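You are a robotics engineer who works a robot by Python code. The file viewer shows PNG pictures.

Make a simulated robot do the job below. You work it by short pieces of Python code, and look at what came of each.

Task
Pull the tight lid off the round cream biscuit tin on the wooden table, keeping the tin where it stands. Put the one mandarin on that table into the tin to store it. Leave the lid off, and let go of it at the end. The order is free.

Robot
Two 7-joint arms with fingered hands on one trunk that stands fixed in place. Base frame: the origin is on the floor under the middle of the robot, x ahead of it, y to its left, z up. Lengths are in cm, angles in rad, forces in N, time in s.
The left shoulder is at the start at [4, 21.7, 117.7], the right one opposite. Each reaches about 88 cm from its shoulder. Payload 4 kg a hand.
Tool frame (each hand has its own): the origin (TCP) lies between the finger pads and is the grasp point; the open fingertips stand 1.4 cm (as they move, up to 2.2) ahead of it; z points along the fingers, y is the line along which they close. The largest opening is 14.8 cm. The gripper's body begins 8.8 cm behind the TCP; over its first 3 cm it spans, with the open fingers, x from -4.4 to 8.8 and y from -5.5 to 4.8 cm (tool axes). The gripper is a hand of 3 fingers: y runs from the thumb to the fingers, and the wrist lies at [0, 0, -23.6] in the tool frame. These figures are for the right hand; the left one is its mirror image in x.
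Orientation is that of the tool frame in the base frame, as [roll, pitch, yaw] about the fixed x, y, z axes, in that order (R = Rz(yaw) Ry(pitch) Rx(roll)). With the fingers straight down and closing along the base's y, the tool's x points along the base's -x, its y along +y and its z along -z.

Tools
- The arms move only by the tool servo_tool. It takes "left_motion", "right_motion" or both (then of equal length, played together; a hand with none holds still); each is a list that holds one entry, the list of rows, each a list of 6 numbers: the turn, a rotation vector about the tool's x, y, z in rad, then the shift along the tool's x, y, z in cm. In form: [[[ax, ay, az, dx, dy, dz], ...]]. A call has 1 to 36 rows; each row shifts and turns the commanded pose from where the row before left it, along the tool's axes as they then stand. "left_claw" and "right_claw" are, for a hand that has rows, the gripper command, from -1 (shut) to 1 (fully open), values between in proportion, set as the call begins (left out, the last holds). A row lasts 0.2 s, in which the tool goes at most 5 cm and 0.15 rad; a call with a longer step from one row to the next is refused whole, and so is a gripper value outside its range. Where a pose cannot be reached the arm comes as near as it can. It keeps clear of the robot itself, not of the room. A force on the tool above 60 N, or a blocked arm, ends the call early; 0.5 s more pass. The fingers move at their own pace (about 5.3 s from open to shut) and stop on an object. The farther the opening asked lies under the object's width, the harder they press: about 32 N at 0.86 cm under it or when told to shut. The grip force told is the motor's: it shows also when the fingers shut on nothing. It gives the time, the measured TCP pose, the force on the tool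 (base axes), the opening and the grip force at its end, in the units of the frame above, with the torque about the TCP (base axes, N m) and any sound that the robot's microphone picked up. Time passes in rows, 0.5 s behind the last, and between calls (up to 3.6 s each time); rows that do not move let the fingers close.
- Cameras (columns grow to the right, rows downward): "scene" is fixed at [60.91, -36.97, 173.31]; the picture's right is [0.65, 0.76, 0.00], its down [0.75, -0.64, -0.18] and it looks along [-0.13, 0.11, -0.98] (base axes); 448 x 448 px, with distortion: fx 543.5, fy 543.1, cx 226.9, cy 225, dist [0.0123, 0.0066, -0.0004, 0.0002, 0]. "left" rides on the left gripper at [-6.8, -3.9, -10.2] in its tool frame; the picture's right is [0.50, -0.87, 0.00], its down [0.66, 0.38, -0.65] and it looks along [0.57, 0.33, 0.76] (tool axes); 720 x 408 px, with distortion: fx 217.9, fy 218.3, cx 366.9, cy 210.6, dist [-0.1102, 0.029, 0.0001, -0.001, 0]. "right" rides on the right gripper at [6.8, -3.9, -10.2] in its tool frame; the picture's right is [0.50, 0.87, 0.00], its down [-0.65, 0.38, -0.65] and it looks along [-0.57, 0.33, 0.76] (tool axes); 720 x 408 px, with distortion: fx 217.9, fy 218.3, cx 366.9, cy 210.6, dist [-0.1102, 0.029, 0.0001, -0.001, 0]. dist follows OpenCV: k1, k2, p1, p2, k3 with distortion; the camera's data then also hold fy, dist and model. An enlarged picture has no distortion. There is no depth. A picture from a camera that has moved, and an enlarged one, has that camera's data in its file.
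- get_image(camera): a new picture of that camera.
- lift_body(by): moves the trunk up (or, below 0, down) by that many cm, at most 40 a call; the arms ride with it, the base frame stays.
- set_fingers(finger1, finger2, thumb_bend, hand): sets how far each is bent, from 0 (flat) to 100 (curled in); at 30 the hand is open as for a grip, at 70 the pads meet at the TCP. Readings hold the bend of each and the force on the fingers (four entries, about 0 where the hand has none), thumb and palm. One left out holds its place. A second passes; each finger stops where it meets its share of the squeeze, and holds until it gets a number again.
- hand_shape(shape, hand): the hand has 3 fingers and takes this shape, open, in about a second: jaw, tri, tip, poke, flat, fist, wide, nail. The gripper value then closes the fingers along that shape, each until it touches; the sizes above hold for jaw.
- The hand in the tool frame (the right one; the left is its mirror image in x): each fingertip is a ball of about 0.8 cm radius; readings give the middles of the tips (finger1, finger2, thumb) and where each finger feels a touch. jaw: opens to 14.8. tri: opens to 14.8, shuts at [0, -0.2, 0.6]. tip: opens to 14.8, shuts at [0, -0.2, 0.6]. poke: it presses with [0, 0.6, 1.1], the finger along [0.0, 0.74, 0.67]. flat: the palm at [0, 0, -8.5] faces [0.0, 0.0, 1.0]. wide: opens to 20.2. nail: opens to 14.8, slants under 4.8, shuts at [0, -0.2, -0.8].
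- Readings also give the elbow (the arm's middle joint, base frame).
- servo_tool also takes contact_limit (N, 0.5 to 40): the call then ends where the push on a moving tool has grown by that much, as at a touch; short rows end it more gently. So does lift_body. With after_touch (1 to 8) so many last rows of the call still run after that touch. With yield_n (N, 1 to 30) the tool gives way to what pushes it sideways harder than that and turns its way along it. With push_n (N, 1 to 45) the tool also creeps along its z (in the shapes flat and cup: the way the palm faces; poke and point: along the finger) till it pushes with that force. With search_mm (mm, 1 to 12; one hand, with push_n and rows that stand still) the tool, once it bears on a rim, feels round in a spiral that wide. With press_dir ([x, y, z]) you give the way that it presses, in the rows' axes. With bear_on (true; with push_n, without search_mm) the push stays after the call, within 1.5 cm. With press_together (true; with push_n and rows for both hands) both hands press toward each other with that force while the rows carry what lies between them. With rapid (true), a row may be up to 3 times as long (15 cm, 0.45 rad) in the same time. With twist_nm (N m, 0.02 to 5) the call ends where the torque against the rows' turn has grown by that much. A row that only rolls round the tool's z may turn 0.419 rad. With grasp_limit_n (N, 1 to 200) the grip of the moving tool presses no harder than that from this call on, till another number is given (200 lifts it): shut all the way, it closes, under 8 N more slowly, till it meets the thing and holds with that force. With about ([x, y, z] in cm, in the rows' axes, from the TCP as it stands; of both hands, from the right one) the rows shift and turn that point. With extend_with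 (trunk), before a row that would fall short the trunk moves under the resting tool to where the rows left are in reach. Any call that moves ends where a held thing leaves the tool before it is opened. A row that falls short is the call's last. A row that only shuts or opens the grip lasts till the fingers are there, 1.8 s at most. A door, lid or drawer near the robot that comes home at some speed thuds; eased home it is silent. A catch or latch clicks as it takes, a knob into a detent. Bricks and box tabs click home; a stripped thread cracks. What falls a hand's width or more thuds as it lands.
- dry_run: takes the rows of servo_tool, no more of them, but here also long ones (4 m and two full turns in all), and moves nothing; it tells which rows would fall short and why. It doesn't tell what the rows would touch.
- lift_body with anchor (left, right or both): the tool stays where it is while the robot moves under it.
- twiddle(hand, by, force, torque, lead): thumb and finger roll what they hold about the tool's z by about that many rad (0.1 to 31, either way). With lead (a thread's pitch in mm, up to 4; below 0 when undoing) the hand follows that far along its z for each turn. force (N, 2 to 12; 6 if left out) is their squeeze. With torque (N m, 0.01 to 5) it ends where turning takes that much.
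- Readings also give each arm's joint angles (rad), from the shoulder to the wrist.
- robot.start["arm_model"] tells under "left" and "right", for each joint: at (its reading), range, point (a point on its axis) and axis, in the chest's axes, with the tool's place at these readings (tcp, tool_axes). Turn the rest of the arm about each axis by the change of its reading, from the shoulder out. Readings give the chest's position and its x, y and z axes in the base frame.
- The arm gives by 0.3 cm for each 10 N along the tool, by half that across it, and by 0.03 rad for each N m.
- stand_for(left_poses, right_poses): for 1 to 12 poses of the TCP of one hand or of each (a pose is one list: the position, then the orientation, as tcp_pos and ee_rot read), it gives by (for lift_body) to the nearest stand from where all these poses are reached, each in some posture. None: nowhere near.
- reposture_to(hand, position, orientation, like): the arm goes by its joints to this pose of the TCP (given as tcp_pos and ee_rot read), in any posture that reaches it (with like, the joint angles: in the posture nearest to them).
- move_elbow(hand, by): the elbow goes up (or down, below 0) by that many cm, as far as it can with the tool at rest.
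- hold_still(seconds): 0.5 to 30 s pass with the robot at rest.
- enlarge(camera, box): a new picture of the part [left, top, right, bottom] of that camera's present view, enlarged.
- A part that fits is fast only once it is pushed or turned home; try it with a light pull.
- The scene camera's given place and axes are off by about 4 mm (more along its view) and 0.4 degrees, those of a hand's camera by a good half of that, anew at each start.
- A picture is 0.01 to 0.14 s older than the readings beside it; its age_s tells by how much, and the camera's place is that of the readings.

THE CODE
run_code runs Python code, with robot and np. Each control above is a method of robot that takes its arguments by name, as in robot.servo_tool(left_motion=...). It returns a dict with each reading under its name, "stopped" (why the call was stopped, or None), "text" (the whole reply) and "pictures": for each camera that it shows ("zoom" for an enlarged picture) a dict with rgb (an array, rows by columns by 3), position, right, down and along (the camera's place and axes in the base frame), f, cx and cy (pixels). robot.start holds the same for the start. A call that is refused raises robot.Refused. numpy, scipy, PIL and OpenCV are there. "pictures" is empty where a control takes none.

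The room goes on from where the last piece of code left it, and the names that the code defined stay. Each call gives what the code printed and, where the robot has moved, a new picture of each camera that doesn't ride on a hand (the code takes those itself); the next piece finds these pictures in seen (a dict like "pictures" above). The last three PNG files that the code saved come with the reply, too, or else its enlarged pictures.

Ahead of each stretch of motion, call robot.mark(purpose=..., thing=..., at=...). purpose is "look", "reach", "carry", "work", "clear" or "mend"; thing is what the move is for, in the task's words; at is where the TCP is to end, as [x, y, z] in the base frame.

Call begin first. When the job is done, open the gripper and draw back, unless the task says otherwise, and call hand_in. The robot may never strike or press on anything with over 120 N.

Request:
begin()

```text
The code runs in /workdir/runs/start0.
time: 0.0
left_tcp_pos: [45.27, -3.42, 106.24]
left_ee_rot: [3.141, -0.002, -3.141]
left_wrist_force: [0.8, -0.1, 0.5]
left_wrist_torque: [0.0, -0.01, -0.02]
left_gripper_width: 14.78
left_gripper_force: 0.0
left_shape: jaw
left_bend: [30.0, 30.0, 30.0]
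left_finger forces: [0.0, 0.1, 0.0, 0.0, 0.1, 0.0]
left_fingertips: [[-7.12, 4.12, 0.64], [7.06, 4.07, 0.61], [0.09, -8.16, 0.64]]
left_joint angles: [1.936, 0.145, -1.662, 1.613, -1.798, 1.843, -0.71]
left_elbow: [38.58, 23.9, 130.68]
right_tcp_pos: [44.18, -47.24, 110.24]
right_ee_rot: [3.138, 0.0, 3.142]
right_wrist_force: [0.1, 0.7, 0.0]
right_wrist_torque: [0.0, 0.01, -0.01]
right_gripper_width: 14.8
right_gripper_force: 0.0
right_shape: jaw
right_bend: [30.0, 30.0, 30.0]
right_finger forces: [0.0, 0.0, 0.0, 0.0, 0.0, 0.0]
right_fingertips: [[7.07, 4.11, 0.59], [-7.05, 4.13, 0.59], [0.01, -8.2, 0.57]]
right_joint angles: [-0.382, 2.354, 0.11, 1.58, -1.251, 1.494, 1.225]
right_elbow: [16.43, -47.46, 140.51]
trunk travel left (down, up): [-34.7, 15.8]
chest position: [0.45, -0.21, 117.63]
chest axes: [[1.0, 0.0, -0.0042], [0.0, 1.0, 0.0019], [0.0042, -0.0019, 1.0]]
at 0 s; pictures: scene
```

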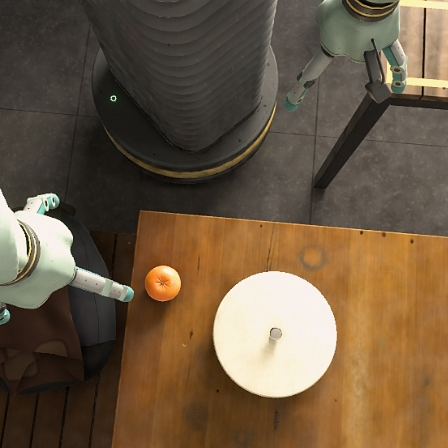

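```python
from PIL import Image
print(robot.start.keys())
print(robot.start['arm_model'])
P={}
for c in ['scene','left','right']:
    r=robot.get_image(camera=c); p=r['pictures'][c]; P[c]=p
    print(c,{k:v for k,v in p.items() if k!='rgb'})
    im=Image.fromarray(p['rgb']); im=im.resize((im.width*2,im.height*2),Image.LANCZOS); im.save(c+'.png')
```

```text
dict_keys(['stopped', 'text', 'time', 'left_tcp_pos', 'left_ee_rot', 'left_wrist_force', 'left_wrist_torque', 'left_gripper_width', 'left_gripper_force', 'left_shape', 'left_bend', 'left_finger forces', 'left_fingertips', 'left_joint angles', 'left_elbow', 'right_tcp_pos', 'right_ee_rot', 'right_wrist_force', 'right_wrist_torque', 'right_gripper_width', 'right_gripper_force', 'right_shape', 'right_bend', 'right_finger forces', 'right_fingertips', 'right_joint angles', 'right_elbow', 'trunk travel left (down, up)', 'chest position', 'chest axes', 'pictures', 'arm_model'])
{'left': {'at': [1.93505, 0.14486, -1.66086, 1.61234, -1.79751, 1.84289, -0.7107], 'range': [[-1.15192, 2.96706], [-0.40143, 2.56563], [-2.56563, 2.56563], [0.03491, 2.51327], [-2.86234, 2.86234], [-2.86234, 2.86234], [-3.00197, 3.00197]], 'point': [[3.51, 14.86, 0.07], [3.51, 21.88, 0.06], [13.62, 23.47, 3.96], [37.72, 24.21, 12.97], [41.66, 15.72, 13.63], [44.07, -3.0, 12.78], [44.11, -3.01, 7.28]], 'axis': [[0.0, -1.0, 0.0019], [-0.3601, 0.0018, 0.9329], [-0.9231, -0.145, -0.356], [0.3465, 0.0872, -0.934], [-0.128, 0.9908, 0.045], [0.6526, 0.5663, 0.5034], [-0.0074, 0.0028, 1.0]], 'slides': [False, False, False, False, False, False, False], 'tcp': [44.25, -3.06, -10.78], 'tool_axes': [[-1.0, -0.0001, -0.0074], [0.0, 1.0, -0.0028], [0.0074, -0.0028, -1.0]]}, 'right': {'at': [-0.38153, 2.3541, 0.10978, 1.5804, -1.2521, 1.49453, 1.22557], 'range': [[-1.15192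, 2.96706], [-0.40143, 2.56563], [-2.56563, 2.56563], [0.03491, 2.51327], [-2.86234, 2.86234], [-2.86234, 2.86234], [-3.00197, 3.00197]], 'point': [[3.51, -14.42, 0.12], [3.51, -21.43, 0.14], [6.36, -29.18, 7.34], [15.87, -47.04, 23.26], [25.12, -48.42, 22.56], [43.07, -46.84, 16.88], [43.11, -46.86, 11.38]], 'axis': [[0.0, -1.0, 0.0019], [-0.9296, 0.0007, 0.3685], [0.26, -0.7074, 0.6573], [0.1577, 0.7027, 0.6938], [0.9501, 0.0835, -0.3005], [0.2968, 0.8135, -0.5002], [0.0074, -0.0027, -1.0]], 'slides': [False, False, False, False, False, False, False], 'tcp': [43.24, -46.91, -6.69], 'tool_axes': [[-1.0, 0.0, -0.0074], [0.0, 1.0, -0.0027], [0.0074, -0.0027, -1.0]]}}
scene {'position': array([ 60.91, -36.97, 173.31]), 'right': array([0.6461, 0.7633, 0.    ]), 'down': array([ 0.7513, -0.636 , -0.176 ]), 'along': array([-0.1343,  0.1137, -0.9844]), 'f': 543.5, 'cx': 226.9, 'cy': 225.0, 'fy': 543.1, 'dist': array([ 0.0123,  0.0066, -0.0004,  0.0002,  0.    ]), 'model': 'radial', 'age_s': 0.032}
left {'position': array([ 51.76,  -7.37, 116.6 ]), 'right': array([-0.5001, -0.8659, -0.0012]), 'down': array([-0.6544,  0.3769,  0.6555]), 'along': array([-0.5673,  0.3287, -0.7551]), 'f': 217.9, 'cx': 366.9, 'cy': 210.6, 'fy': 218.3, 'dist': array([-1.102e-01,  2.900e-02,  1.000e-04, -1.000e-03,  0.000e+00]), 'model': 'radial', 'age_s': 0.035}
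right {'position': array([ 37.37, -51.22, 120.56]), 'right': array([-0.5003,  0.8659,  0.0035]), 'down': array([0.6564, 0.3766, 0.6537]), 'along': array([ 0.5647,  0.3293, -0.7568]), 'f': 217.9, 'cx': 366.9, 'cy': 210.6, 'fy': 218.3, 'dist': array([-1.102e-01,  2.900e-02,  1.000e-04, -1.000e-03,  0.000e+00]), 'model': 'radial', 'age_s': 0.031}
at 5 s; pictures: scene.png, left.png, right.png
```

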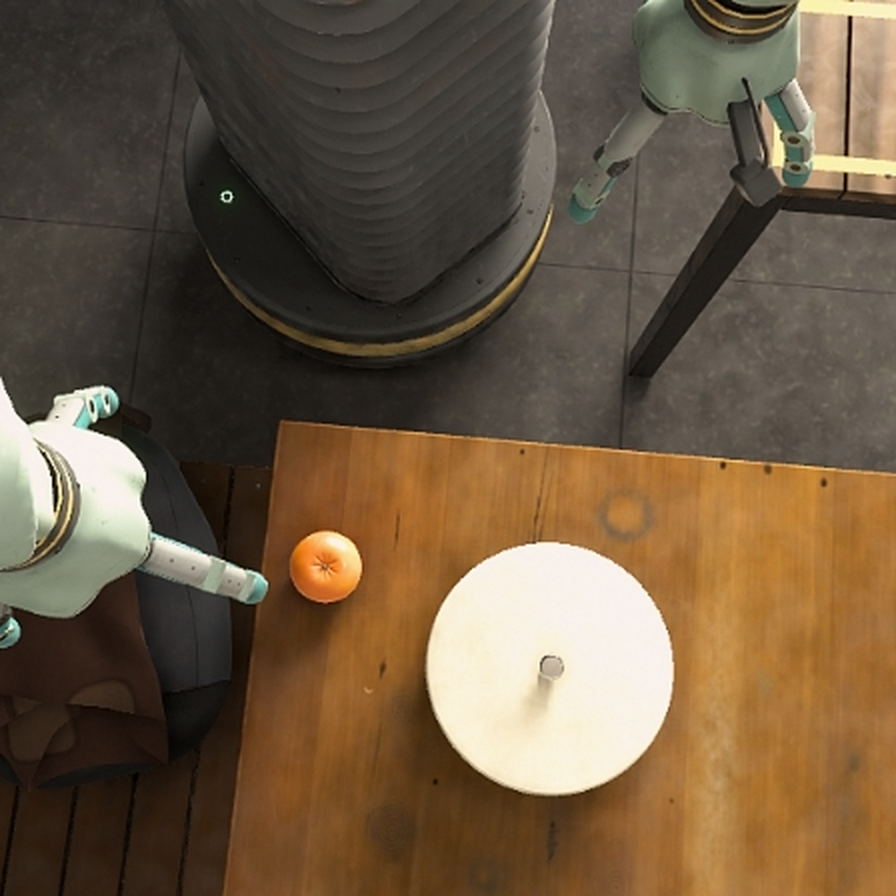

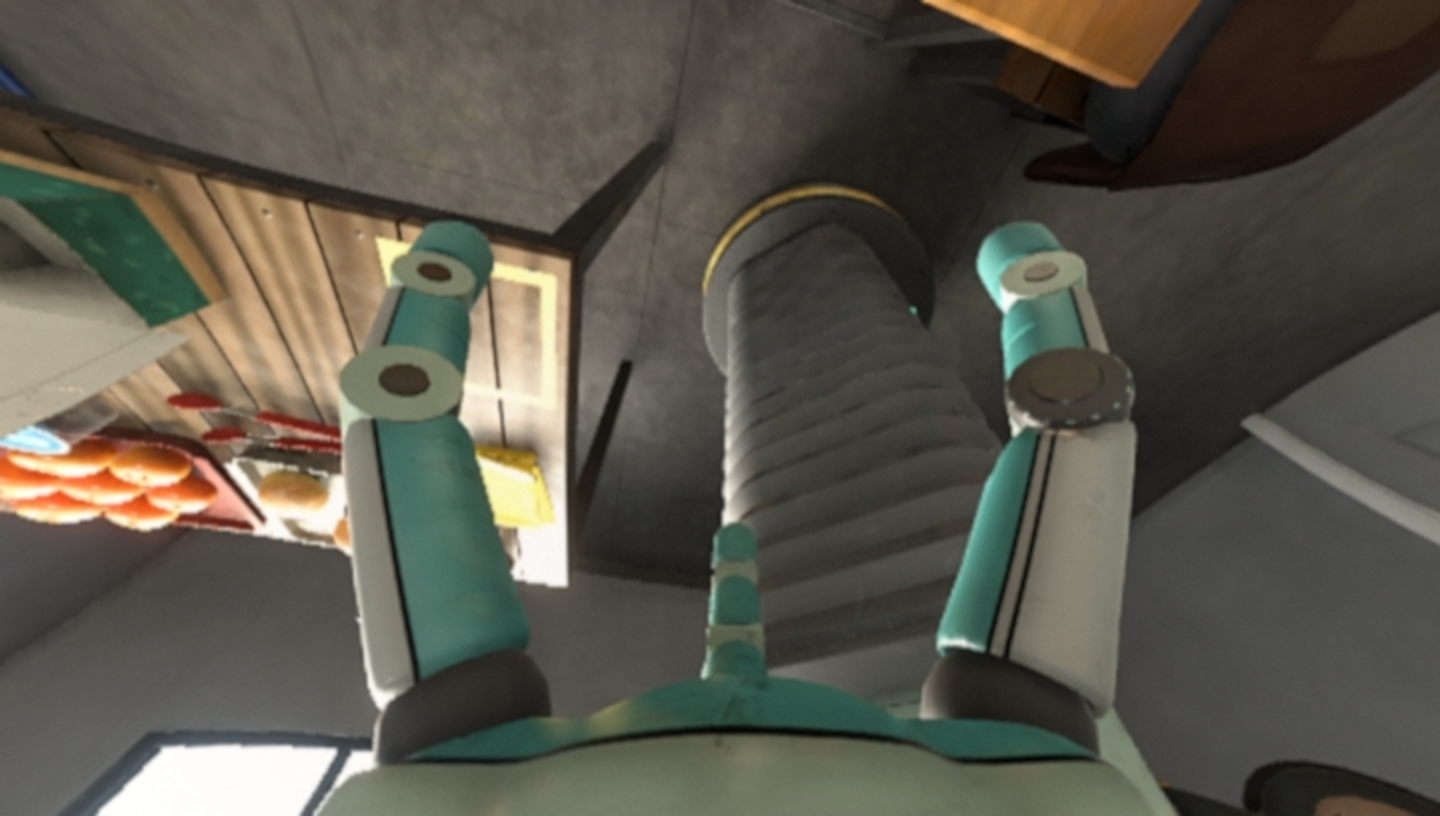

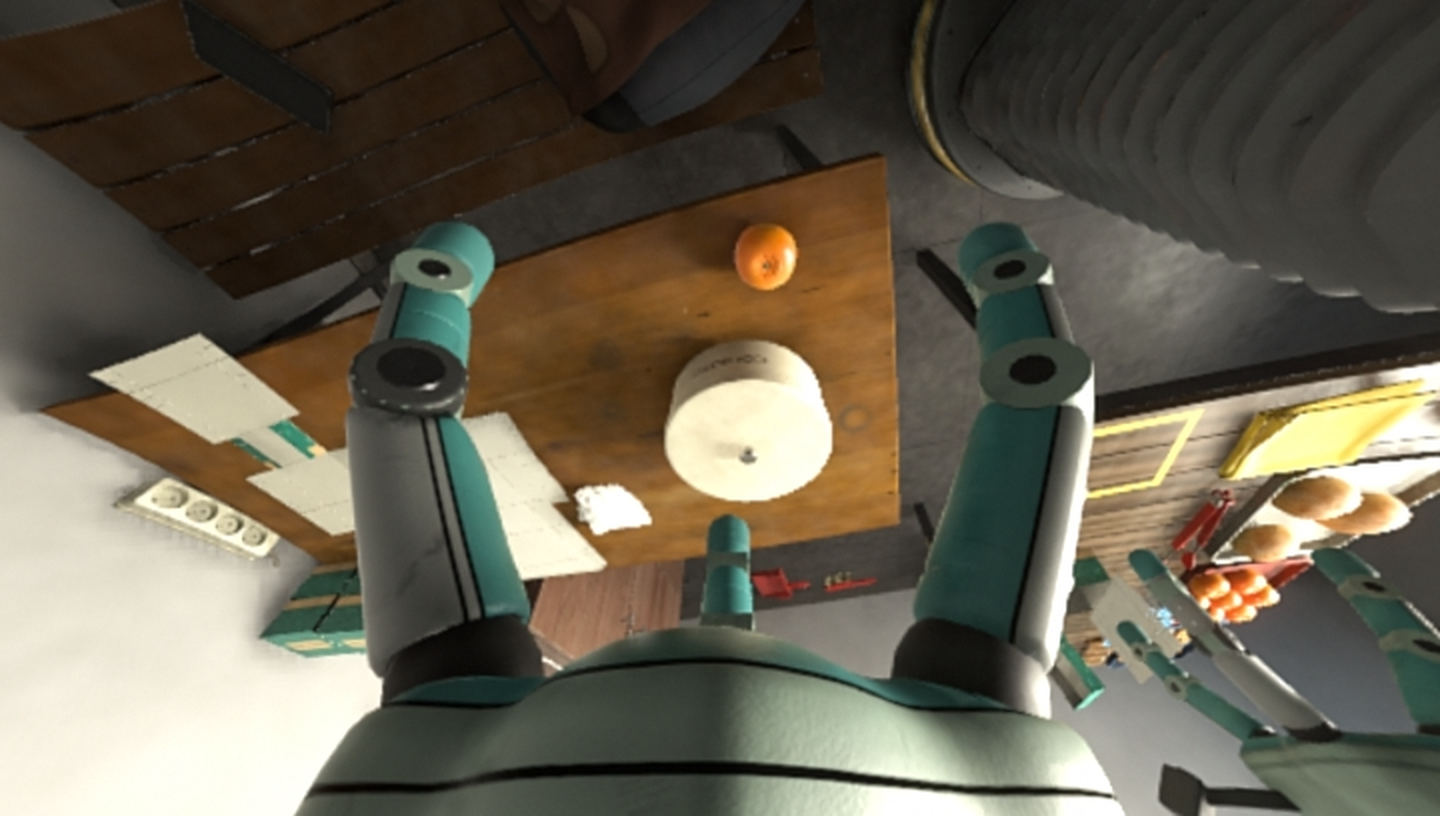

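```python
Z={}
def zoom(c,box,name):
    r=robot.enlarge(camera=c,box=box); p=r['pictures']['zoom']; Z[name]=p
    Image.fromarray(p['rgb']).save(name+'.png'); print(name,p['rgb'].shape,{k:v for k,v in p.items() if k!='rgb'}); return p
zoom('scene',[200,260,350,410],'s_tin')
zoom('right',[320,160,430,260],'r_tin')
zoom('right',[355,210,395,245],'r_knob')
```

```text
s_tin (448, 448, 3) {'position': array([ 60.91, -36.97, 173.31]), 'right': array([0.6461, 0.7633, 0.    ]), 'down': array([ 0.7513, -0.636 , -0.176 ]), 'along': array([-0.1343,  0.1137, -0.9844]), 'f': 1624.6, 'cx': 80.2, 'cy': -104.8, 'age_s': 0.031}
r_tin (411, 720, 3) {'position': array([ 37.37, -51.22, 120.56]), 'right': array([-0.5002,  0.8659,  0.0035]), 'down': array([0.6564, 0.3766, 0.6537]), 'along': array([ 0.5647,  0.3293, -0.7568]), 'f': 883.0, 'cx': 325.8, 'cy': 208.1, 'age_s': 0.024}
r_knob (411, 720, 3) {'position': array([ 37.37, -51.22, 120.56]), 'right': array([-0.5002,  0.8659,  0.0035]), 'down': array([0.6564, 0.3766, 0.6537]), 'along': array([ 0.5647,  0.3293, -0.7568]), 'f': 2033.8, 'cx': 284.0, 'cy': 47.5, 'age_s': 0.033}
at 10 s; pictures: s_tin.png, r_tin.png, r_knob.png
```

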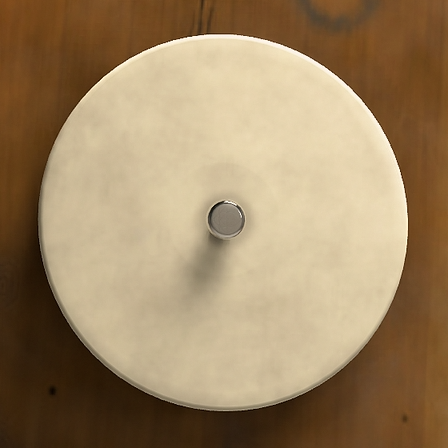

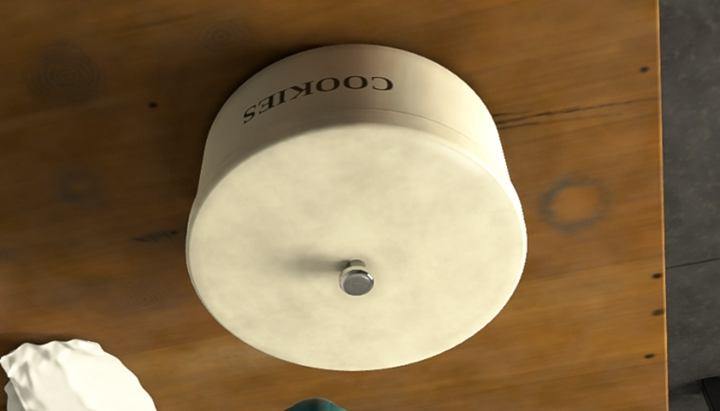

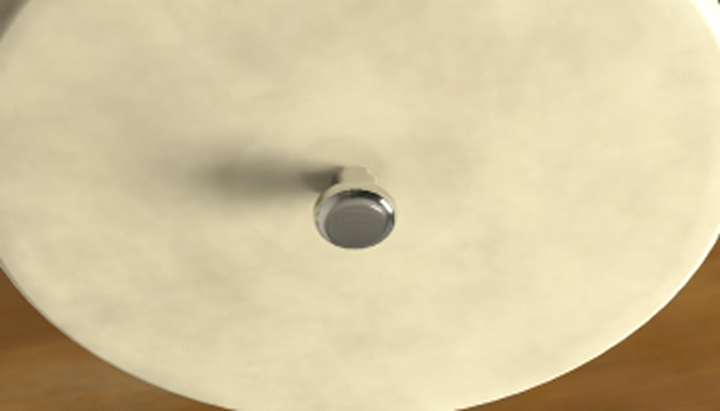

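```python
import cv2
from scipy.spatial.transform import Rotation as Rot
def ray(p,u,v):
    fy=p.get('fy',p['f'])
    if 'dist' in p and p['dist'] is not None:
        K=np.array([[p['f'],0,p['cx']],[0,fy,p['cy']],[0,0,1.]])
        x,y=cv2.undistortPointsIter(np.array([[[u,v]]],float),K,np.array(p['dist'],float),None,None,(3,100,1e-9))[0,0]
    else: x,y=(u-p['cx'])/p['f'],(v-p['cy'])/fy
    d=x*np.array(p['right'])+y*np.array(p['down'])+np.array(p['along']); return np.array(p['position'],float),d/np.linalg.norm(d)
def proj(p,X):
    X=np.atleast_2d(np.array(X,float))-p['position']
    c=np.stack([X@p['right'],X@p['down'],X@p['along']],1)
    fy=p.get('fy',p['f'])
    K=np.array([[p['f'],0,p['cx']],[0,fy,p['cy']],[0,0,1.]])
    d=np.array(p['dist'],float) if 'dist' in p else np.zeros(5)
    return cv2.projectPoints(c,np.zeros(3),np.zeros(3),K,d)[0][:,0]
def tri(*rs):
    A=np.zeros((3,3));b=np.zeros(3)
    for o,d in rs:
        M=np.eye(3)-np.outer(d,d);A+=M;b+=M@o
    X=np.linalg.solve(A,b)
    return X.round(2),[round(float(np.linalg.norm(np.cross(X-o,d))),2) for o,d in rs]
def onz(p,u,v,z):
    o,d=ray(p,u,v); return o+d*(z-o[2])/d[2]
print('knob top',tri(ray(Z['s_tin'],226.5,217.5),ray(Z['r_knob'],357,224)))
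print('mand',tri(ray(P['scene'],162.8,283.2),ray(P['right'],382.7,128.3)))
print('mand top',tri(ray(P['scene'],162.3,283.2),ray(P['right'],384,133.5)))
print('corner',tri(ray(P['scene'],140,210.5),ray(P['right'],442,77.5),ray(P['left'],568,43.5)))
print('ring',tri(ray(P['scene'],313,257),ray(Z['r_tin'],575,204)))
print('dot',tri(ray(Z['s_tin'],52,391),ray(Z['r_tin'],153,104.5)))
zoom('scene',[133,253,193,313],'s_m')
zoom('right',[355,105,410,150],'r_m')
zoom('right',[375,165,425,215],'r_side')
```

```text
knob top (array([ 67.07, -32.05,  86.21]), [0.14, 0.14])
mand (array([ 48.7 , -41.09,  79.36]), [0.06, 0.06])
mand top (array([ 48.87, -40.97,  81.53]), [0.16, 0.16])
corner (array([ 35.37, -35.76,  75.03]), [0.45, 0.47, 0.31])
ring (array([ 62.09, -17.66,  76.  ]), [0.04, 0.04])
dot (array([ 68.62, -45.4 ,  76.25]), [0.35, 0.35])
s_m (448, 448, 3) {'position': array([ 60.91, -36.97, 173.31]), 'right': array([0.6461, 0.7633, 0.    ]), 'down': array([ 0.7513, -0.636 , -0.176 ]), 'along': array([-0.1343,  0.1137, -0.9844]), 'f': 4055.1, 'cx': 700.5, 'cy': -209.0, 'age_s': 0.076}
r_m (411, 720, 3) {'position': array([ 37.37, -51.22, 120.56]), 'right': array([-0.5003,  0.8659,  0.0035]), 'down': array([0.6564, 0.3766, 0.6537]), 'along': array([ 0.5647,  0.3293, -0.7568]), 'f': 1880.9, 'cx': 220.2, 'cy': 938.1, 'age_s': 0.047}
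r_side (411, 720, 3) {'position': array([ 37.37, -51.22, 120.56]), 'right': array([-0.5003,  0.8659,  0.0035]), 'down': array([0.6564, 0.3766, 0.6537]), 'along': array([ 0.5647,  0.3293, -0.7568]), 'f': 1773.3, 'cx': 86.9, 'cy': 375.5, 'age_s': 0.039}
at 14 s; pictures: s_m.png, r_m.png, r_side.png
```

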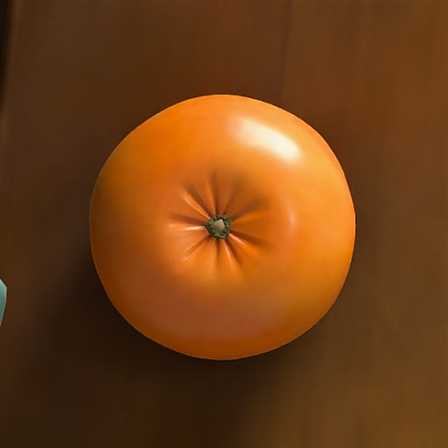

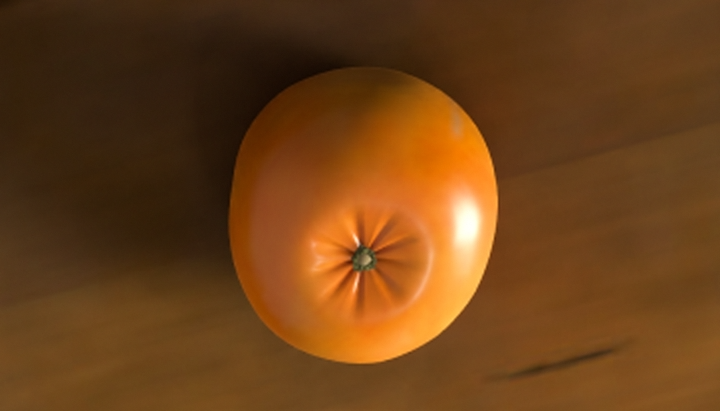

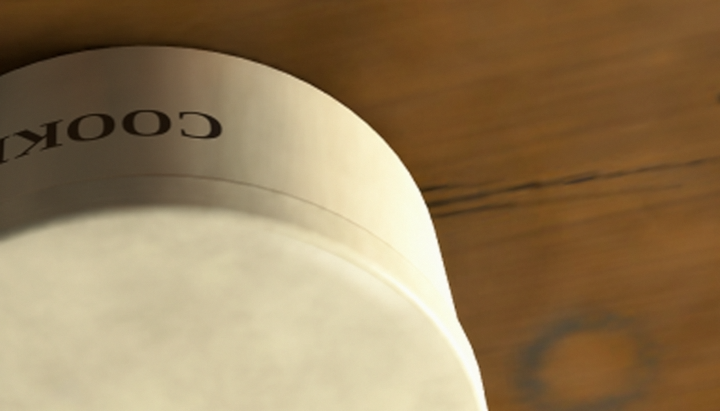

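```python
from scipy.optimize import least_squares
def circ(pts):
    pts=np.array(pts)[:,:2]
    r=least_squares(lambda q:np.linalg.norm(pts-q[:2],axis=1)-q[2],[*pts.mean(0),10]); return r.x.round(2),np.abs(r.fun).max().round(2)
def contour(p,thr):
    a=p['rgb'].astype(int); m=(a[...,2]>thr).astype(np.uint8)
    cs,_=cv2.findContours(m,cv2.RETR_EXTERNAL,cv2.CHAIN_APPROX_NONE); return max(cs,key=cv2.contourArea)[:,0]
cs=contour(Z['s_tin'],60)[::10]
cr=contour(Z['r_tin'],90); crf=cr[cr[:,1]>260][::8]
near=[(357,124),(300,133),(250,156),(215,190),(420,134),(470,157),(505,193)]
for z in [82,83,83.5,84,84.5,85,86]:
    print(z,circ([onz(Z['s_tin'],u,v,z) for u,v in cs]),circ([onz(Z['r_tin'],u,v,z) for u,v in list(crf)+near]))
bot=[(0,76),(50,57),(100,48),(145,45),(200,49),(250,60),(300,79),(350,110),(390,148),(415,181)]
sk=[(60,185),(110,177),(160,174.5),(210,178),(260,188),(310,205),(360,232),(400,264)]
for z in [75,75.5,76,76.5]:
    print('bot',z,circ([onz(Z['r_side'],u,v,z) for u,v in bot]+[onz(Z['r_tin'],u,v,z) for u,v in [(215,118),(235,91),(260,71)]]))
for z in [81,82,83]:
    print('skirt',z,circ([onz(Z['r_side'],u,v,z) for u,v in sk]))
print('stem',tri(ray(Z['s_m'],219,226.5),ray(Z['r_m'],364,260)))
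print('m diam',265/4055*np.dot(np.array([48.7,-41,79])-P['scene']['position'],P['scene']['along']))
print('knob diam',38/1624.6*np.dot(np.array([67,-32,86])-P['scene']['position'],P['scene']['along']))
for nm,uv in dict(c=(140,210.5),e1=(447,236),e2=(111,447)).items(): print(nm,onz(P['scene'],*uv,76).round(1))
for nm,uv in dict(c=(442,77.5),c2=(449.5,262),c3=(22,205),tissue1=(325,260),t2=(288,246),t3=(310,243),t4=(297,267),paper=(303,284),p2=(283,250),p3=(250,206)).items(): print(nm,onz(P['right'],*uv,76).round(1))
```

```text
82 (array([ 67.34, -32.12,  10.17]), np.float64(0.04)) (array([ 69.08, -30.62,  10.24]), np.float64(0.24))
83 (array([ 67.27, -32.17,  10.06]), np.float64(0.04)) (array([ 68.26, -31.15,   9.97]), np.float64(0.23))
83.5 (array([ 67.23, -32.2 ,  10.  ]), np.float64(0.04)) (array([ 67.85, -31.42,   9.84]), np.float64(0.23))
84 (array([ 67.2 , -32.23,   9.95]), np.float64(0.04)) (array([ 67.44, -31.68,   9.71]), np.float64(0.23))
84.5 (array([ 67.16, -32.25,   9.89]), np.float64(0.04)) (array([ 67.03, -31.95,   9.57]), np.float64(0.22))
85 (array([ 67.13, -32.28,   9.84]), np.float64(0.04)) (array([ 66.61, -32.22,   9.44]), np.float64(0.22))
86 (array([ 67.06, -32.33,   9.72]), np.float64(0.04)) (array([ 65.79, -32.75,   9.17]), np.float64(0.21))
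bot 75 (array([ 67.9 , -31.39,   9.76]), np.float64(0.03))
bot 75.5 (array([ 67.56, -31.61,   9.65]), np.float64(0.03))
bot 76 (array([ 67.23, -31.83,   9.54]), np.float64(0.03))
bot 76.5 (array([ 66.89, -32.04,   9.44]), np.float64(0.03))
skirt 81 (array([ 68.05, -31.26,   9.51]), np.float64(0.01))
skirt 82 (array([ 67.28, -31.76,   9.27]), np.float64(0.01))
skirt 83 (array([ 66.5 , -32.27,   9.03]), np.float64(0.01))
stem (array([ 48.9 , -41.03,  81.31]), [0.11, 0.11])
m diam 6.144363585696671
knob diam 2.004441898313431
c [ 35.3 -36.1  76. ]
e1 [74.9  3.3 76. ]
e2 [ 64.1 -65.4  76. ]
c [ 35.9 -36.   76. ]
c2 [76.8  5.1 76. ]
c3 [ 117.1 -117.2   76. ]
tissue1 [ 96.8 -33.1  76. ]
t2 [ 96.1 -46.2  76. ]
t3 [ 91.1 -40.6  76. ]
t4 [105.9 -40.1  76. ]
paper [115.9 -34.6  76. ]
p2 [ 99.  -47.1  76. ]
p3 [ 85.  -60.3  76. ]
at 14 s; pictures: none, as the robot has not moved
```

```python
S=robot.start
AM=S['arm_model']
def Rm(e): return Rot.from_euler('xyz',e).as_matrix()
def eul(R): return Rot.from_matrix(R).as_euler('xyz')
def fk(h,q,chest=None,full=False):
    m=AM[h]; pts=np.array(m['point'],float); ax=np.array(m['axis'],float); ax/=np.linalg.norm(ax,axis=1)[:,None]
    R=np.eye(3); t=np.zeros(3); out=[]
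    for i in range(7):
        out.append(R@pts[i]+t)
        Ri=Rot.from_rotvec(ax[i]*(q[i]-m['at'][i])).as_matrix()
        t=t+R@(pts[i]-Ri@pts[i]); R=R@Ri
    C=np.array(S['chest axes']).T; c=np.array(S['chest position'],float)
    if chest is not None: c=np.array([c[0],c[1],chest])
    p=C@(R@np.array(m['tcp'])+t)+c; Rt=C@R@np.array(m['tool_axes']).T
    if full: return p,Rt,[C@o+c for o in out]
    return p,Rt
for h in ['left','right']:
    p,R,o=fk(h,S[h+'_joint angles'],full=True); print(h,p.round(2),eul(R).round(3),o[1].round(1),o[5].round(1))
    for e in [0.035,0.15,0.3,0.45,0.6,0.8,1.0]:
        q=list(S[h+'_joint angles']); q[3]=e; p,R,o=fk(h,q,full=True); print(e,np.linalg.norm(o[5]-o[1]).round(2),end='; ')
    print()
# finger joints from the right camera (thumb lies in the tool plane x=0)
Rr=Rm(S['right_ee_rot']); pr=np.array(S['right_tcp_pos'])
for nm,uv,x in [('tip',(228,129),0),('dip',(216.5,134),0.85),('pip',(205.5,185),1.0),('base',(228,345),0.5),('in1',(234,155),0),('in2',(232,210),0),('in3',(264,300),0),('out3',(184,330),0),('out2',(173,215),0)]:
    o,d=ray(P['right'],*uv); o=Rr.T@(o-pr); d=Rr.T@d; print(nm,(o+d*(x-o[0])/d[0]).round(2))
R0=Rm([np.pi,0,np.pi])
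def Rdown(yaw,tilt,tdir):
    # wrist leans toward base direction tdir (deg) by tilt (deg)
    a=np.radians(tdir); ax=np.array([-np.sin(a),np.cos(a),0])
    return Rot.from_rotvec(ax*np.radians(tilt)).as_matrix()@Rot.from_euler('z',np.radians(yaw)).as_matrix()@R0
for t in [0,5,10,15]:
    print(t,robot.stand_for(right_poses=[[67.2,-32,85.6,*eul(Rdown(20,t,200))]])['text'])
for t in [10,15,20]:
    print(t,robot.stand_for(right_poses=[[66.3,-52.6,79,*eul(Rdown(-20,t,155))]])['text'])
zoom('right',[364,219,384,235],'r_knob2')
zoom('scene',[0,180,150,330],'s_rh')
zoom('right',[540,260,720,408],'r_lh')
```

```text
left [ 44.67  -3.21 106.66] [ 3.141  0.004 -3.141] [  4.   21.7 117.7] [ 44.6  -3.2 130.2]
0.035 64.39; 0.15 64.57; 0.3 64.49; 0.45 64.05; 0.6 63.25; 0.8 61.66; 1.0 59.46; 
right [ 43.68 -47.09 110.66] [ 3.141  0.004 -3.141] [  4.  -21.6 117.7] [ 43.6 -47.1 134.2]
0.035 64.4; 0.15 64.58; 0.3 64.49; 0.45 64.05; 0.6 63.26; 0.8 61.66; 1.0 59.46; 
tip [ 0.   -8.26  0.45]
dip [ 0.85 -7.85 -1.63]
pip [ 1.   -6.6  -4.76]
base [ 0.5  -4.02 -8.81]
in1 [ 0.   -7.09 -1.37]
in2 [ 0.   -5.73 -4.48]
in3 [ 0.   -3.55 -7.34]
out3 [ 0.   -5.11 -8.57]
out2 [ 0.   -7.14 -5.55]
0 by: None
5 by: None
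10 by: -10.0
15 by: -10.0
10 by: None
15 by: None
20 by: None
r_knob2 (411, 720, 3) {'position': array([ 37.37, -51.22, 120.56]), 'right': array([-0.5002,  0.8659,  0.0035]), 'down': array([0.6564, 0.3766, 0.6537]), 'along': array([ 0.5647,  0.3293, -0.7568]), 'f': 2033.8, 'cx': 293.7, 'cy': 52.6, 'age_s': 0.024}
s_rh (448, 448, 3) {'position': array([ 60.91, -36.97, 173.31]), 'right': array([0.6461, 0.7633, 0.    ]), 'down': array([ 0.7513, -0.636 , -0.176 ]), 'along': array([-0.1343,  0.1137, -0.9844]), 'f': 1622.9, 'cx': 676.5, 'cy': 134.2, 'age_s': 0.091}
r_lh (411, 720, 3) {'position': array([ 37.37, -51.22, 120.56]), 'right': array([-0.5002,  0.8659,  0.0035]), 'down': array([0.6564, 0.3766, 0.6537]), 'along': array([ 0.5647,  0.3293, -0.7568]), 'f': 534.8, 'cx': -334.3, 'cy': -129.6, 'age_s': 0.051}
at 19 s; pictures: scene, r_knob2.png, s_rh.png, r_lh.png
```

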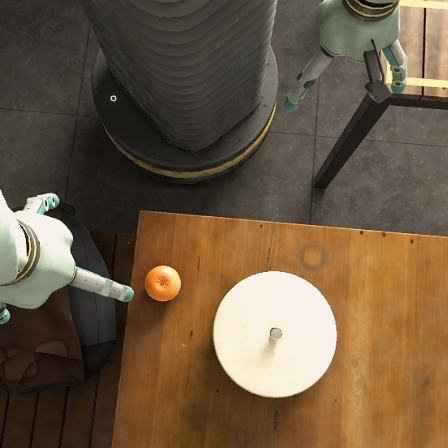

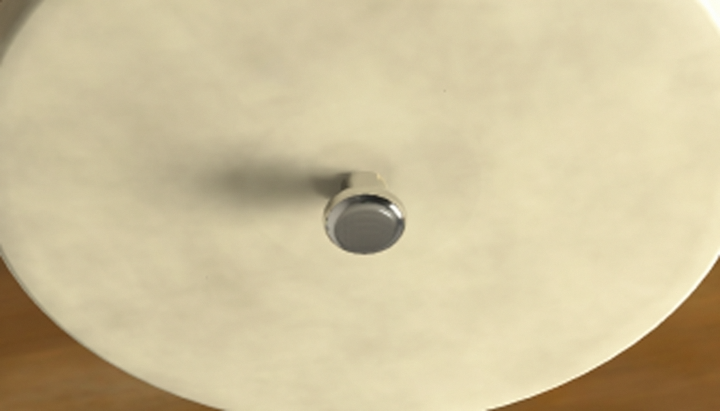

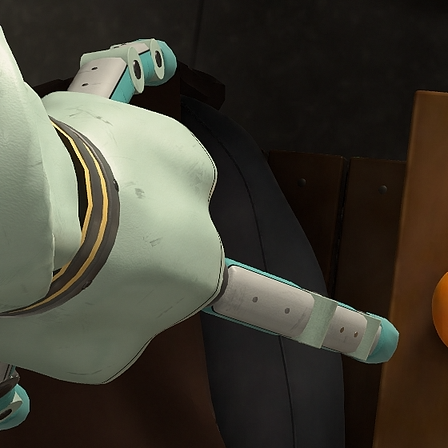

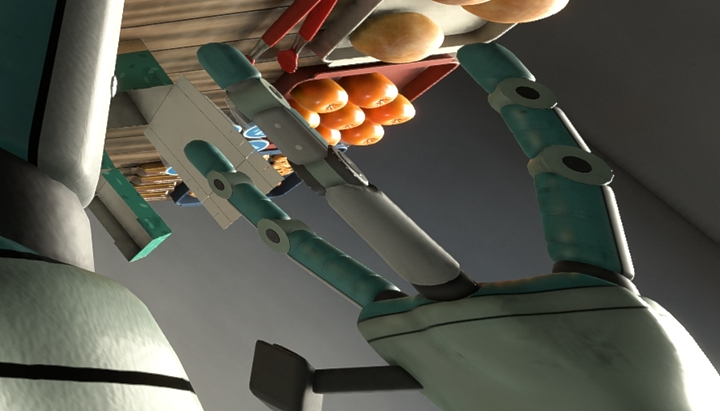

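```python
def row(p0,Ra,p1,Rb):
    return [*Rot.from_matrix(Ra.T@Rb).as_rotvec().tolist(),*(Ra.T@(np.array(p1)-np.array(p0))).tolist()]
shR=np.array([4,-21.6,117.7]); shL=np.array([4,21.7,117.7])
for t in [0,3,5,8]:
    R=Rdown(20,t,200); p=np.array([67.2,-32,85.6+12])
    r=robot.dry_run(right_motion=[[row(pr,Rr,p,R)]]); print(t,np.linalg.norm(p-23.6*R[:,2]-shR).round(1),r['text'])
for t in [15,20,25]:
    R=Rdown(-20,t,155); p=np.array([66.3,-52.6,79+15])
    r=robot.dry_run(right_motion=[[row(pr,Rr,p,R)]]); print(t,np.linalg.norm(p-23.6*R[:,2]-shR).round(1),r['text'])
print(r.keys())
```

```text
0 64.1 right hand would fall short: row 1 (row 1: joint 1, 2 at its end (1 is at the shoulder); short by 7.4 cm and 0.087 rad; another posture of the arm reaches the last pose; with extend_with the robot looks for a place from which the rows are in reach)
right fingertips at the last pose, as now bent (base frame): [[59.0, -30.6, 97.1], [72.3, -25.7, 97.1], [69.9, -39.7, 97.2]]
3 63.1 right hand would fall short: row 1 (row 1: joint 1, 2 at its end (1 is at the shoulder); short by 6.3 cm and 0.07 rad; another posture of the arm reaches the last pose; with extend_with the robot looks for a place from which the rows are in reach)
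right fingertips at the last pose, as now bent (base frame): [[59.0, -30.6, 96.8], [72.4, -25.7, 97.5], [69.9, -39.7, 97.2]]
5 62.4 right hand would fall short: row 1 (row 1: joint 1, 2 at its end (1 is at the shoulder); short by 5.5 cm and 0.07 rad; another posture of the arm reaches the last pose; with extend_with the robot looks for a place from which the rows are in reach)
right fingertips at the last pose, as now bent (base frame): [[59.1, -30.6, 96.5], [72.4, -25.7, 97.7], [69.9, -39.7, 97.2]]
8 61.3 right hand would fall short: row 1 (row 1: joint 1, 2 at its end (1 is at the shoulder); short by 4.4 cm and 0.052 rad; another posture of the arm reaches the last pose; with extend_with the robot looks for a place from which the rows are in reach)
right fingertips at the last pose, as now bent (base frame): [[59.1, -30.5, 96.1], [72.3, -25.7, 98.1], [69.9, -39.7, 97.2]]
15 63.5 right hand would fall short: row 1 (row 1: joint 1, 2 at its end (1 is at the shoulder); short by 2.7 cm and 0.035 rad; another posture of the arm reaches the last pose; with extend_with the robot looks for a place from which the rows are in reach)
right fingertips at the last pose, as now bent (base frame): [[61.3, -46.5, 91.7], [74.2, -51.2, 95.4], [63.5, -60.4, 93.8]]
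20 61.5 right hand would fall short: row 1 (row 1: joint 1, 2 at its end (1 is at the shoulder); short by 0.7 cm and 0.0 rad; another posture of the arm reaches the last pose; with extend_with the robot looks for a place from which the rows are in reach)
right fingertips at the last pose, as now bent (base frame): [[61.5, -46.6, 91.1], [74.0, -51.1, 95.9], [63.5, -60.4, 93.9]]
25 59.7 every row is in reach
right fingertips at the last pose, as now bent (base frame): [[61.7, -46.8, 90.5], [73.9, -51.0, 96.5], [63.5, -60.4, 94.0]]
dict_keys(['stopped', 'text', 'every row is in reach', 'right fingertips at the last pose, as now bent (base frame)', 'pictures'])
at 23 s; pictures: scene
```

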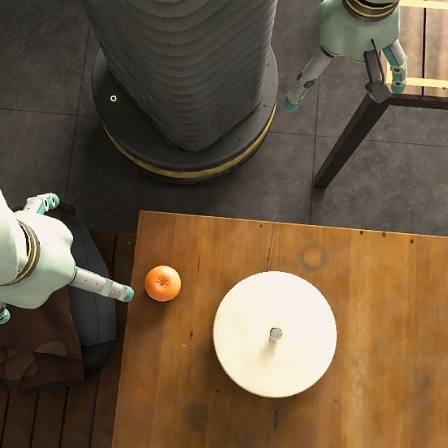

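```python
def ik(h,p,R,q0,chest,w=0.02,fix=None):
    rg=np.array(AM[h]['range']); q0=np.clip(q0,rg[:,0]+1e-3,rg[:,1]-1e-3)
    def f(q):
        pp,RR=fk(h,q,chest)
        e=[*(pp-p),*(20*Rot.from_matrix(RR@R.T).as_rotvec()),*(w*(q-q0))]
        if fix: e.append(5*(q[fix[0]]-fix[1]))
        return e
    r=least_squares(f,q0,bounds=(rg[:,0],rg[:,1])); return r.x,np.linalg.norm(r.fun[:6])
qR=np.array(S['right_joint angles']); qL=np.array(S['left_joint angles'])
rng=np.random.default_rng(0)
Rk=Rdown(20,10,200); pk=np.array([67.2,-32,85.6])
ppre=pk-Rk[:,2]*8+[0,0,13]
for q3 in [-2.0,-1.5,-1.0,-0.5,0,0.5,1.0,1.5]:
    sols=[]
    for k in range(6):
        q0=np.array([1.4,0.2,q3,0.9,*rng.uniform(-2,2,3)])
        q,e=ik('right',ppre,Rk,q0,117.63,fix=(2,q3))
        if e<0.1 and not any(np.abs(q-s).max()<0.1 for s in sols): sols.append(q)
    for q in sols:
        path=np.array([fk('right',qR+(q-qR)*s)[0] for s in np.linspace(0,1,21)])
        d=(ppre-pr)/np.linalg.norm(ppre-pr); s=np.clip((path-pr)@d,0,np.linalg.norm(ppre-pr)); dev=np.linalg.norm(path-pr-s[:,None]*d,axis=1)
        print(q.round(2),'elbow',fk('right',q,full=True)[2][3].round(0),'dev',dev.max().round(1),'minz',path[:,2].min().round(1))
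def Rside(phi,pitch=0,roll=0):
    a=np.radians(phi); t=np.radians(pitch)
    z=np.array([-np.cos(a)*np.cos(t),-np.sin(a)*np.cos(t),np.sin(t)]); y=np.array([0,0,-1.]); y=y-z*(y@z); y/=np.linalg.norm(y)
    return np.stack([np.cross(y,z),y,z],1)@Rot.from_euler('z',np.radians(roll)).as_matrix()
pl=np.array(S['left_tcp_pos']); Rl=Rm(S['left_ee_rot'])
for phi in [110,120,130,140]:
  for dz in [13,18]:
    R=Rside(phi,5); p=np.array([67.2,-32,85.5+dz])-R[:,2]*3.2
    r=robot.dry_run(left_motion=[[row(pl,Rl,p,R)]]); print(phi,dz,np.linalg.norm(p-23.6*R[:,2]-shL).round(1),r['text'].split('\n')[0])
```

```text
[ 1.94  0.56 -2.    0.91  2.48 -1.7  -1.13] elbow [ 35. -39. 128.] dev 31.7 minz 91.5
[ 1.94  0.56 -2.    0.91 -1.7   1.7   0.98] elbow [ 35. -39. 128.] dev 22.7 minz 87.4
[ 1.75  0.59 -1.5   0.91  2.24 -1.98 -0.95] elbow [ 35. -40. 124.] dev 33.6 minz 94.8
[ 1.75  0.59 -1.5   0.91 -2.21  1.98  0.89] elbow [ 35. -40. 124.] dev 21.5 minz 89.7
[ 1.56  0.54 -1.    0.91 -2.79  2.31  0.66] elbow [ 37. -38. 119.] dev 21.9 minz 91.2
[ 1.56  0.54 -1.    0.91  2.05 -2.31 -0.79] elbow [ 37. -38. 119.] dev 36.0 minz 96.3
[ 1.43  0.41 -0.5   0.91  1.91 -2.72 -0.61] elbow [ 38. -35. 115.] dev 39.1 minz 96.2
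[ 1.56 -0.12  1.    0.91 -0.07 -2.46 -1.6 ] elbow [ 41. -20. 119.] dev 52.2 minz 97.9
[ 1.56 -0.12  1.    0.91  1.16  2.46 -0.37] elbow [ 41. -20. 119.] dev 44.8 minz 99.8
[ 1.75 -0.19  1.5   0.91 -0.79 -2.06 -1.94] elbow [ 40. -18. 124.] dev 58.6 minz 96.5
[ 1.75 -0.19  1.5   0.91  0.96  2.06 -0.18] elbow [ 40. -18. 124.] dev 50.4 minz 98.1
110 13 64.9 every row is in reach
110 18 63.4 every row is in reach
120 13 62.3 every row is in reach
120 18 60.8 every row is in reach
130 13 60.7 every row is in reach
130 18 59.1 every row is in reach
140 13 60.2 every row is in reach
140 18 58.6 every row is in reach
at 28 s; pictures: scene
```

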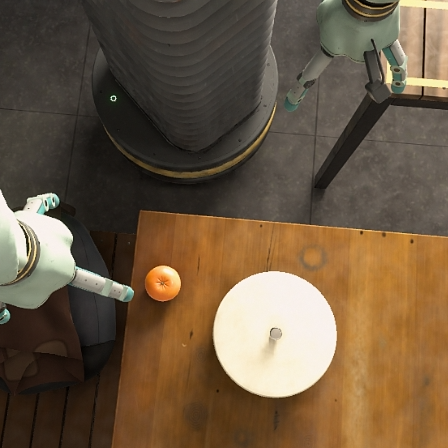

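```python
ST=dict(S)
def upd(r,show=True,hands=('left','right')):
    ST.update({k:v for k,v in r.items() if k not in('pictures','text')})
    if show:
        print('t',r.get('time'),'stopped:',r.get('stopped'),'chest',r.get('chest position'))
        for l in r['text'].split('\n'):
            if l.startswith(('time','chest','trunk')): continue
            if l.startswith(('left_','right_')) and not l.startswith(tuple(hands)): continue
            print('  ',l)
    return r
def pose(h): return np.array(ST[h+'_tcp_pos'],float),Rm(ST[h+'_ee_rot'])
Rk=Rdown(20,5,185); pk=np.array([67.1,-32.0,86.2])
ppre=pk-Rk[:,2]*8+[0,0,13.5]
robot.mark(purpose='reach',thing='lid of the biscuit tin',at=pk.tolist())
try:
    r=upd(robot.reposture_to(hand='right',position=ppre.tolist(),orientation=eul(Rk).tolist(),like=[1.85,0.52,-1.7,0.7,-1.95,1.9,0.95]))
except robot.Refused as e: print('refused',e)
```

```text
t 34.1 stopped: None chest [0.56, -0.09, 117.67]
   left_tcp_pos: [45.24, -3.42, 106.22]
   left_ee_rot: [3.141, -0.002, -3.141]
   left_wrist_force: [0.2, 0.0, -1.0]
   left_wrist_torque: [0.01, -0.04, -0.02]
   left_gripper_width: 14.78
   left_gripper_force: 0.0
   left_shape: jaw
   left_bend: [30.0, 30.0, 30.0]
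   left_finger forces: [0.1, 0.0, 0.0, 0.0, 0.0, 0.0]
   left_fingertips: [[-7.12, 4.12, 0.64], [7.06, 4.07, 0.61], [0.09, -8.16, 0.64]]
   left_joint angles: [1.937, 0.143, -1.663, 1.616, -1.794, 1.84, -0.705]
   left_elbow: [38.29, 24.14, 130.6]
   right_tcp_pos: [66.42, -32.0, 107.66]
   right_ee_rot: [-3.118, 0.09, -2.792]
   right_wrist_force: [0.4, 0.3, -0.4]
   right_wrist_torque: [-0.03, 0.03, -0.01]
   right_gripper_width: 14.8
   right_gripper_force: 0.0
   right_shape: jaw
   right_bend: [30.0, 30.0, 30.0]
   right_finger forces: [0.1, 0.0, 0.0, 0.0, 0.0, 0.1]
   right_fingertips: [[7.07, 4.11, 0.59], [-7.05, 4.13, 0.59], [0.01, -8.2, 0.57]]
   right_joint angles: [1.885, 0.487, -1.834, 0.757, -1.951, 1.951, 0.836]
   right_elbow: [36.41, -36.06, 127.38]
at 34 s; pictures: scene
```

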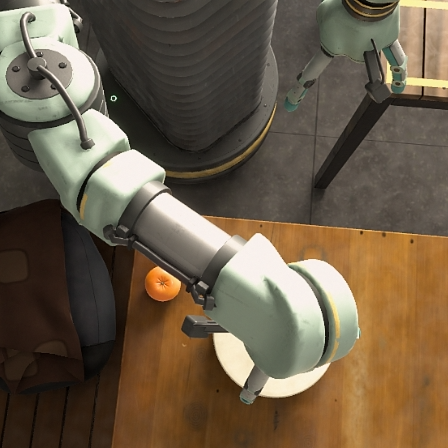

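```python
def snap(c,name,sc=2):
    p=robot.get_image(camera=c)['pictures'][c]; Z[name]=p
    im=Image.fromarray(p['rgb']); im.resize((im.width*sc,im.height*sc),Image.LANCZOS).save(name+'.png'); return p
def zoomat(c,pfull,X,hw,name):
    u,v=proj(pfull,X)[0]; hh=hw if c=='scene' else hw*0.57
    H,W=pfull['rgb'].shape[:2]
    return zoom(c,[max(0,int(u-hw)),max(0,int(v-hh)),min(W,int(u+hw)),min(H,int(v+hh))],name)
p=snap('right','r1'); zoomat('right',p,[67.1,-32,85.5],40,'r1k')
r=upd(robot.lift_body(by=-13.5),show=False)
robot.mark(purpose='reach',thing='biscuit tin',at=[65.0,-28.9,85.8])
r=upd(robot.hand_shape(shape='wide',hand='left'))
p=snap('right','r2'); zoomat('right',p,[67.1,-32,85.5],50,'r2k')
```

```text
r1k (411, 720, 3) {'position': array([ 60.39, -38.12, 117.33]), 'right': array([-0.7624,  0.644 , -0.0633]), 'down': array([0.4248, 0.5719, 0.7018]), 'along': array([ 0.4882,  0.5082, -0.7095]), 'f': 1792.8, 'cx': 314.6, 'cy': 1204.7, 'age_s': 0.047}
t 42.4 stopped: None chest [0.48, -0.12, 104.23]
   left_tcp_pos: [45.05, -3.58, 93.0]
   left_ee_rot: [3.141, -0.002, -3.141]
   left_wrist_force: [0.2, 0.5, -0.2]
   left_wrist_torque: [0.03, -0.03, 0.01]
   left_gripper_width: 20.18
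   left_gripper_force: 0.1
   left_shape: wide
   left_bend: [5.0, 5.0, 0.0]
   left_finger forces: [0.0, 0.0, 0.0, 0.0, 0.0, 0.0]
   left_fingertips: [[-9.4, 5.47, -1.2], [9.5, 5.49, -1.18], [0.01, -10.94, -1.27]]
   left_joint angles: [1.939, 0.143, -1.662, 1.611, -1.794, 1.843, -0.71]
   left_elbow: [38.19, 23.94, 117.16]
   right_tcp_pos: [66.28, -32.06, 94.34]
   right_ee_rot: [-3.122, 0.086, -2.792]
   right_wrist_force: [-0.1, -0.8, 0.3]
   right_wrist_torque: [0.0, -0.03, -0.02]
   right_gripper_width: 14.8
   right_gripper_force: 0.0
   right_shape: jaw
   right_bend: [30.0, 30.0, 30.0]
   right_finger forces: [0.0, 0.0, 0.1, 0.0, 0.0, 0.1]
   right_fingertips: [[7.07, 4.11, 0.59], [-7.05, 4.13, 0.59], [0.01, -8.2, 0.57]]
   right_joint angles: [1.895, 0.478, -1.868, 0.747, -1.916, 1.943, 0.833]
   right_elbow: [36.34, -35.91, 114.38]
r2k (411, 720, 3) {'position': array([ 60.33, -38.25, 103.91]), 'right': array([-0.7627,  0.644 , -0.0596]), 'down': array([0.428 , 0.5716, 0.7   ]), 'along': array([ 0.4848,  0.5084, -0.7116]), 'f': 1503.0, 'cx': 366.1, 'cy': 705.9, 'age_s': 0.053}
at 43 s; pictures: scene, r1k.png, r2.png, r2k.png
```

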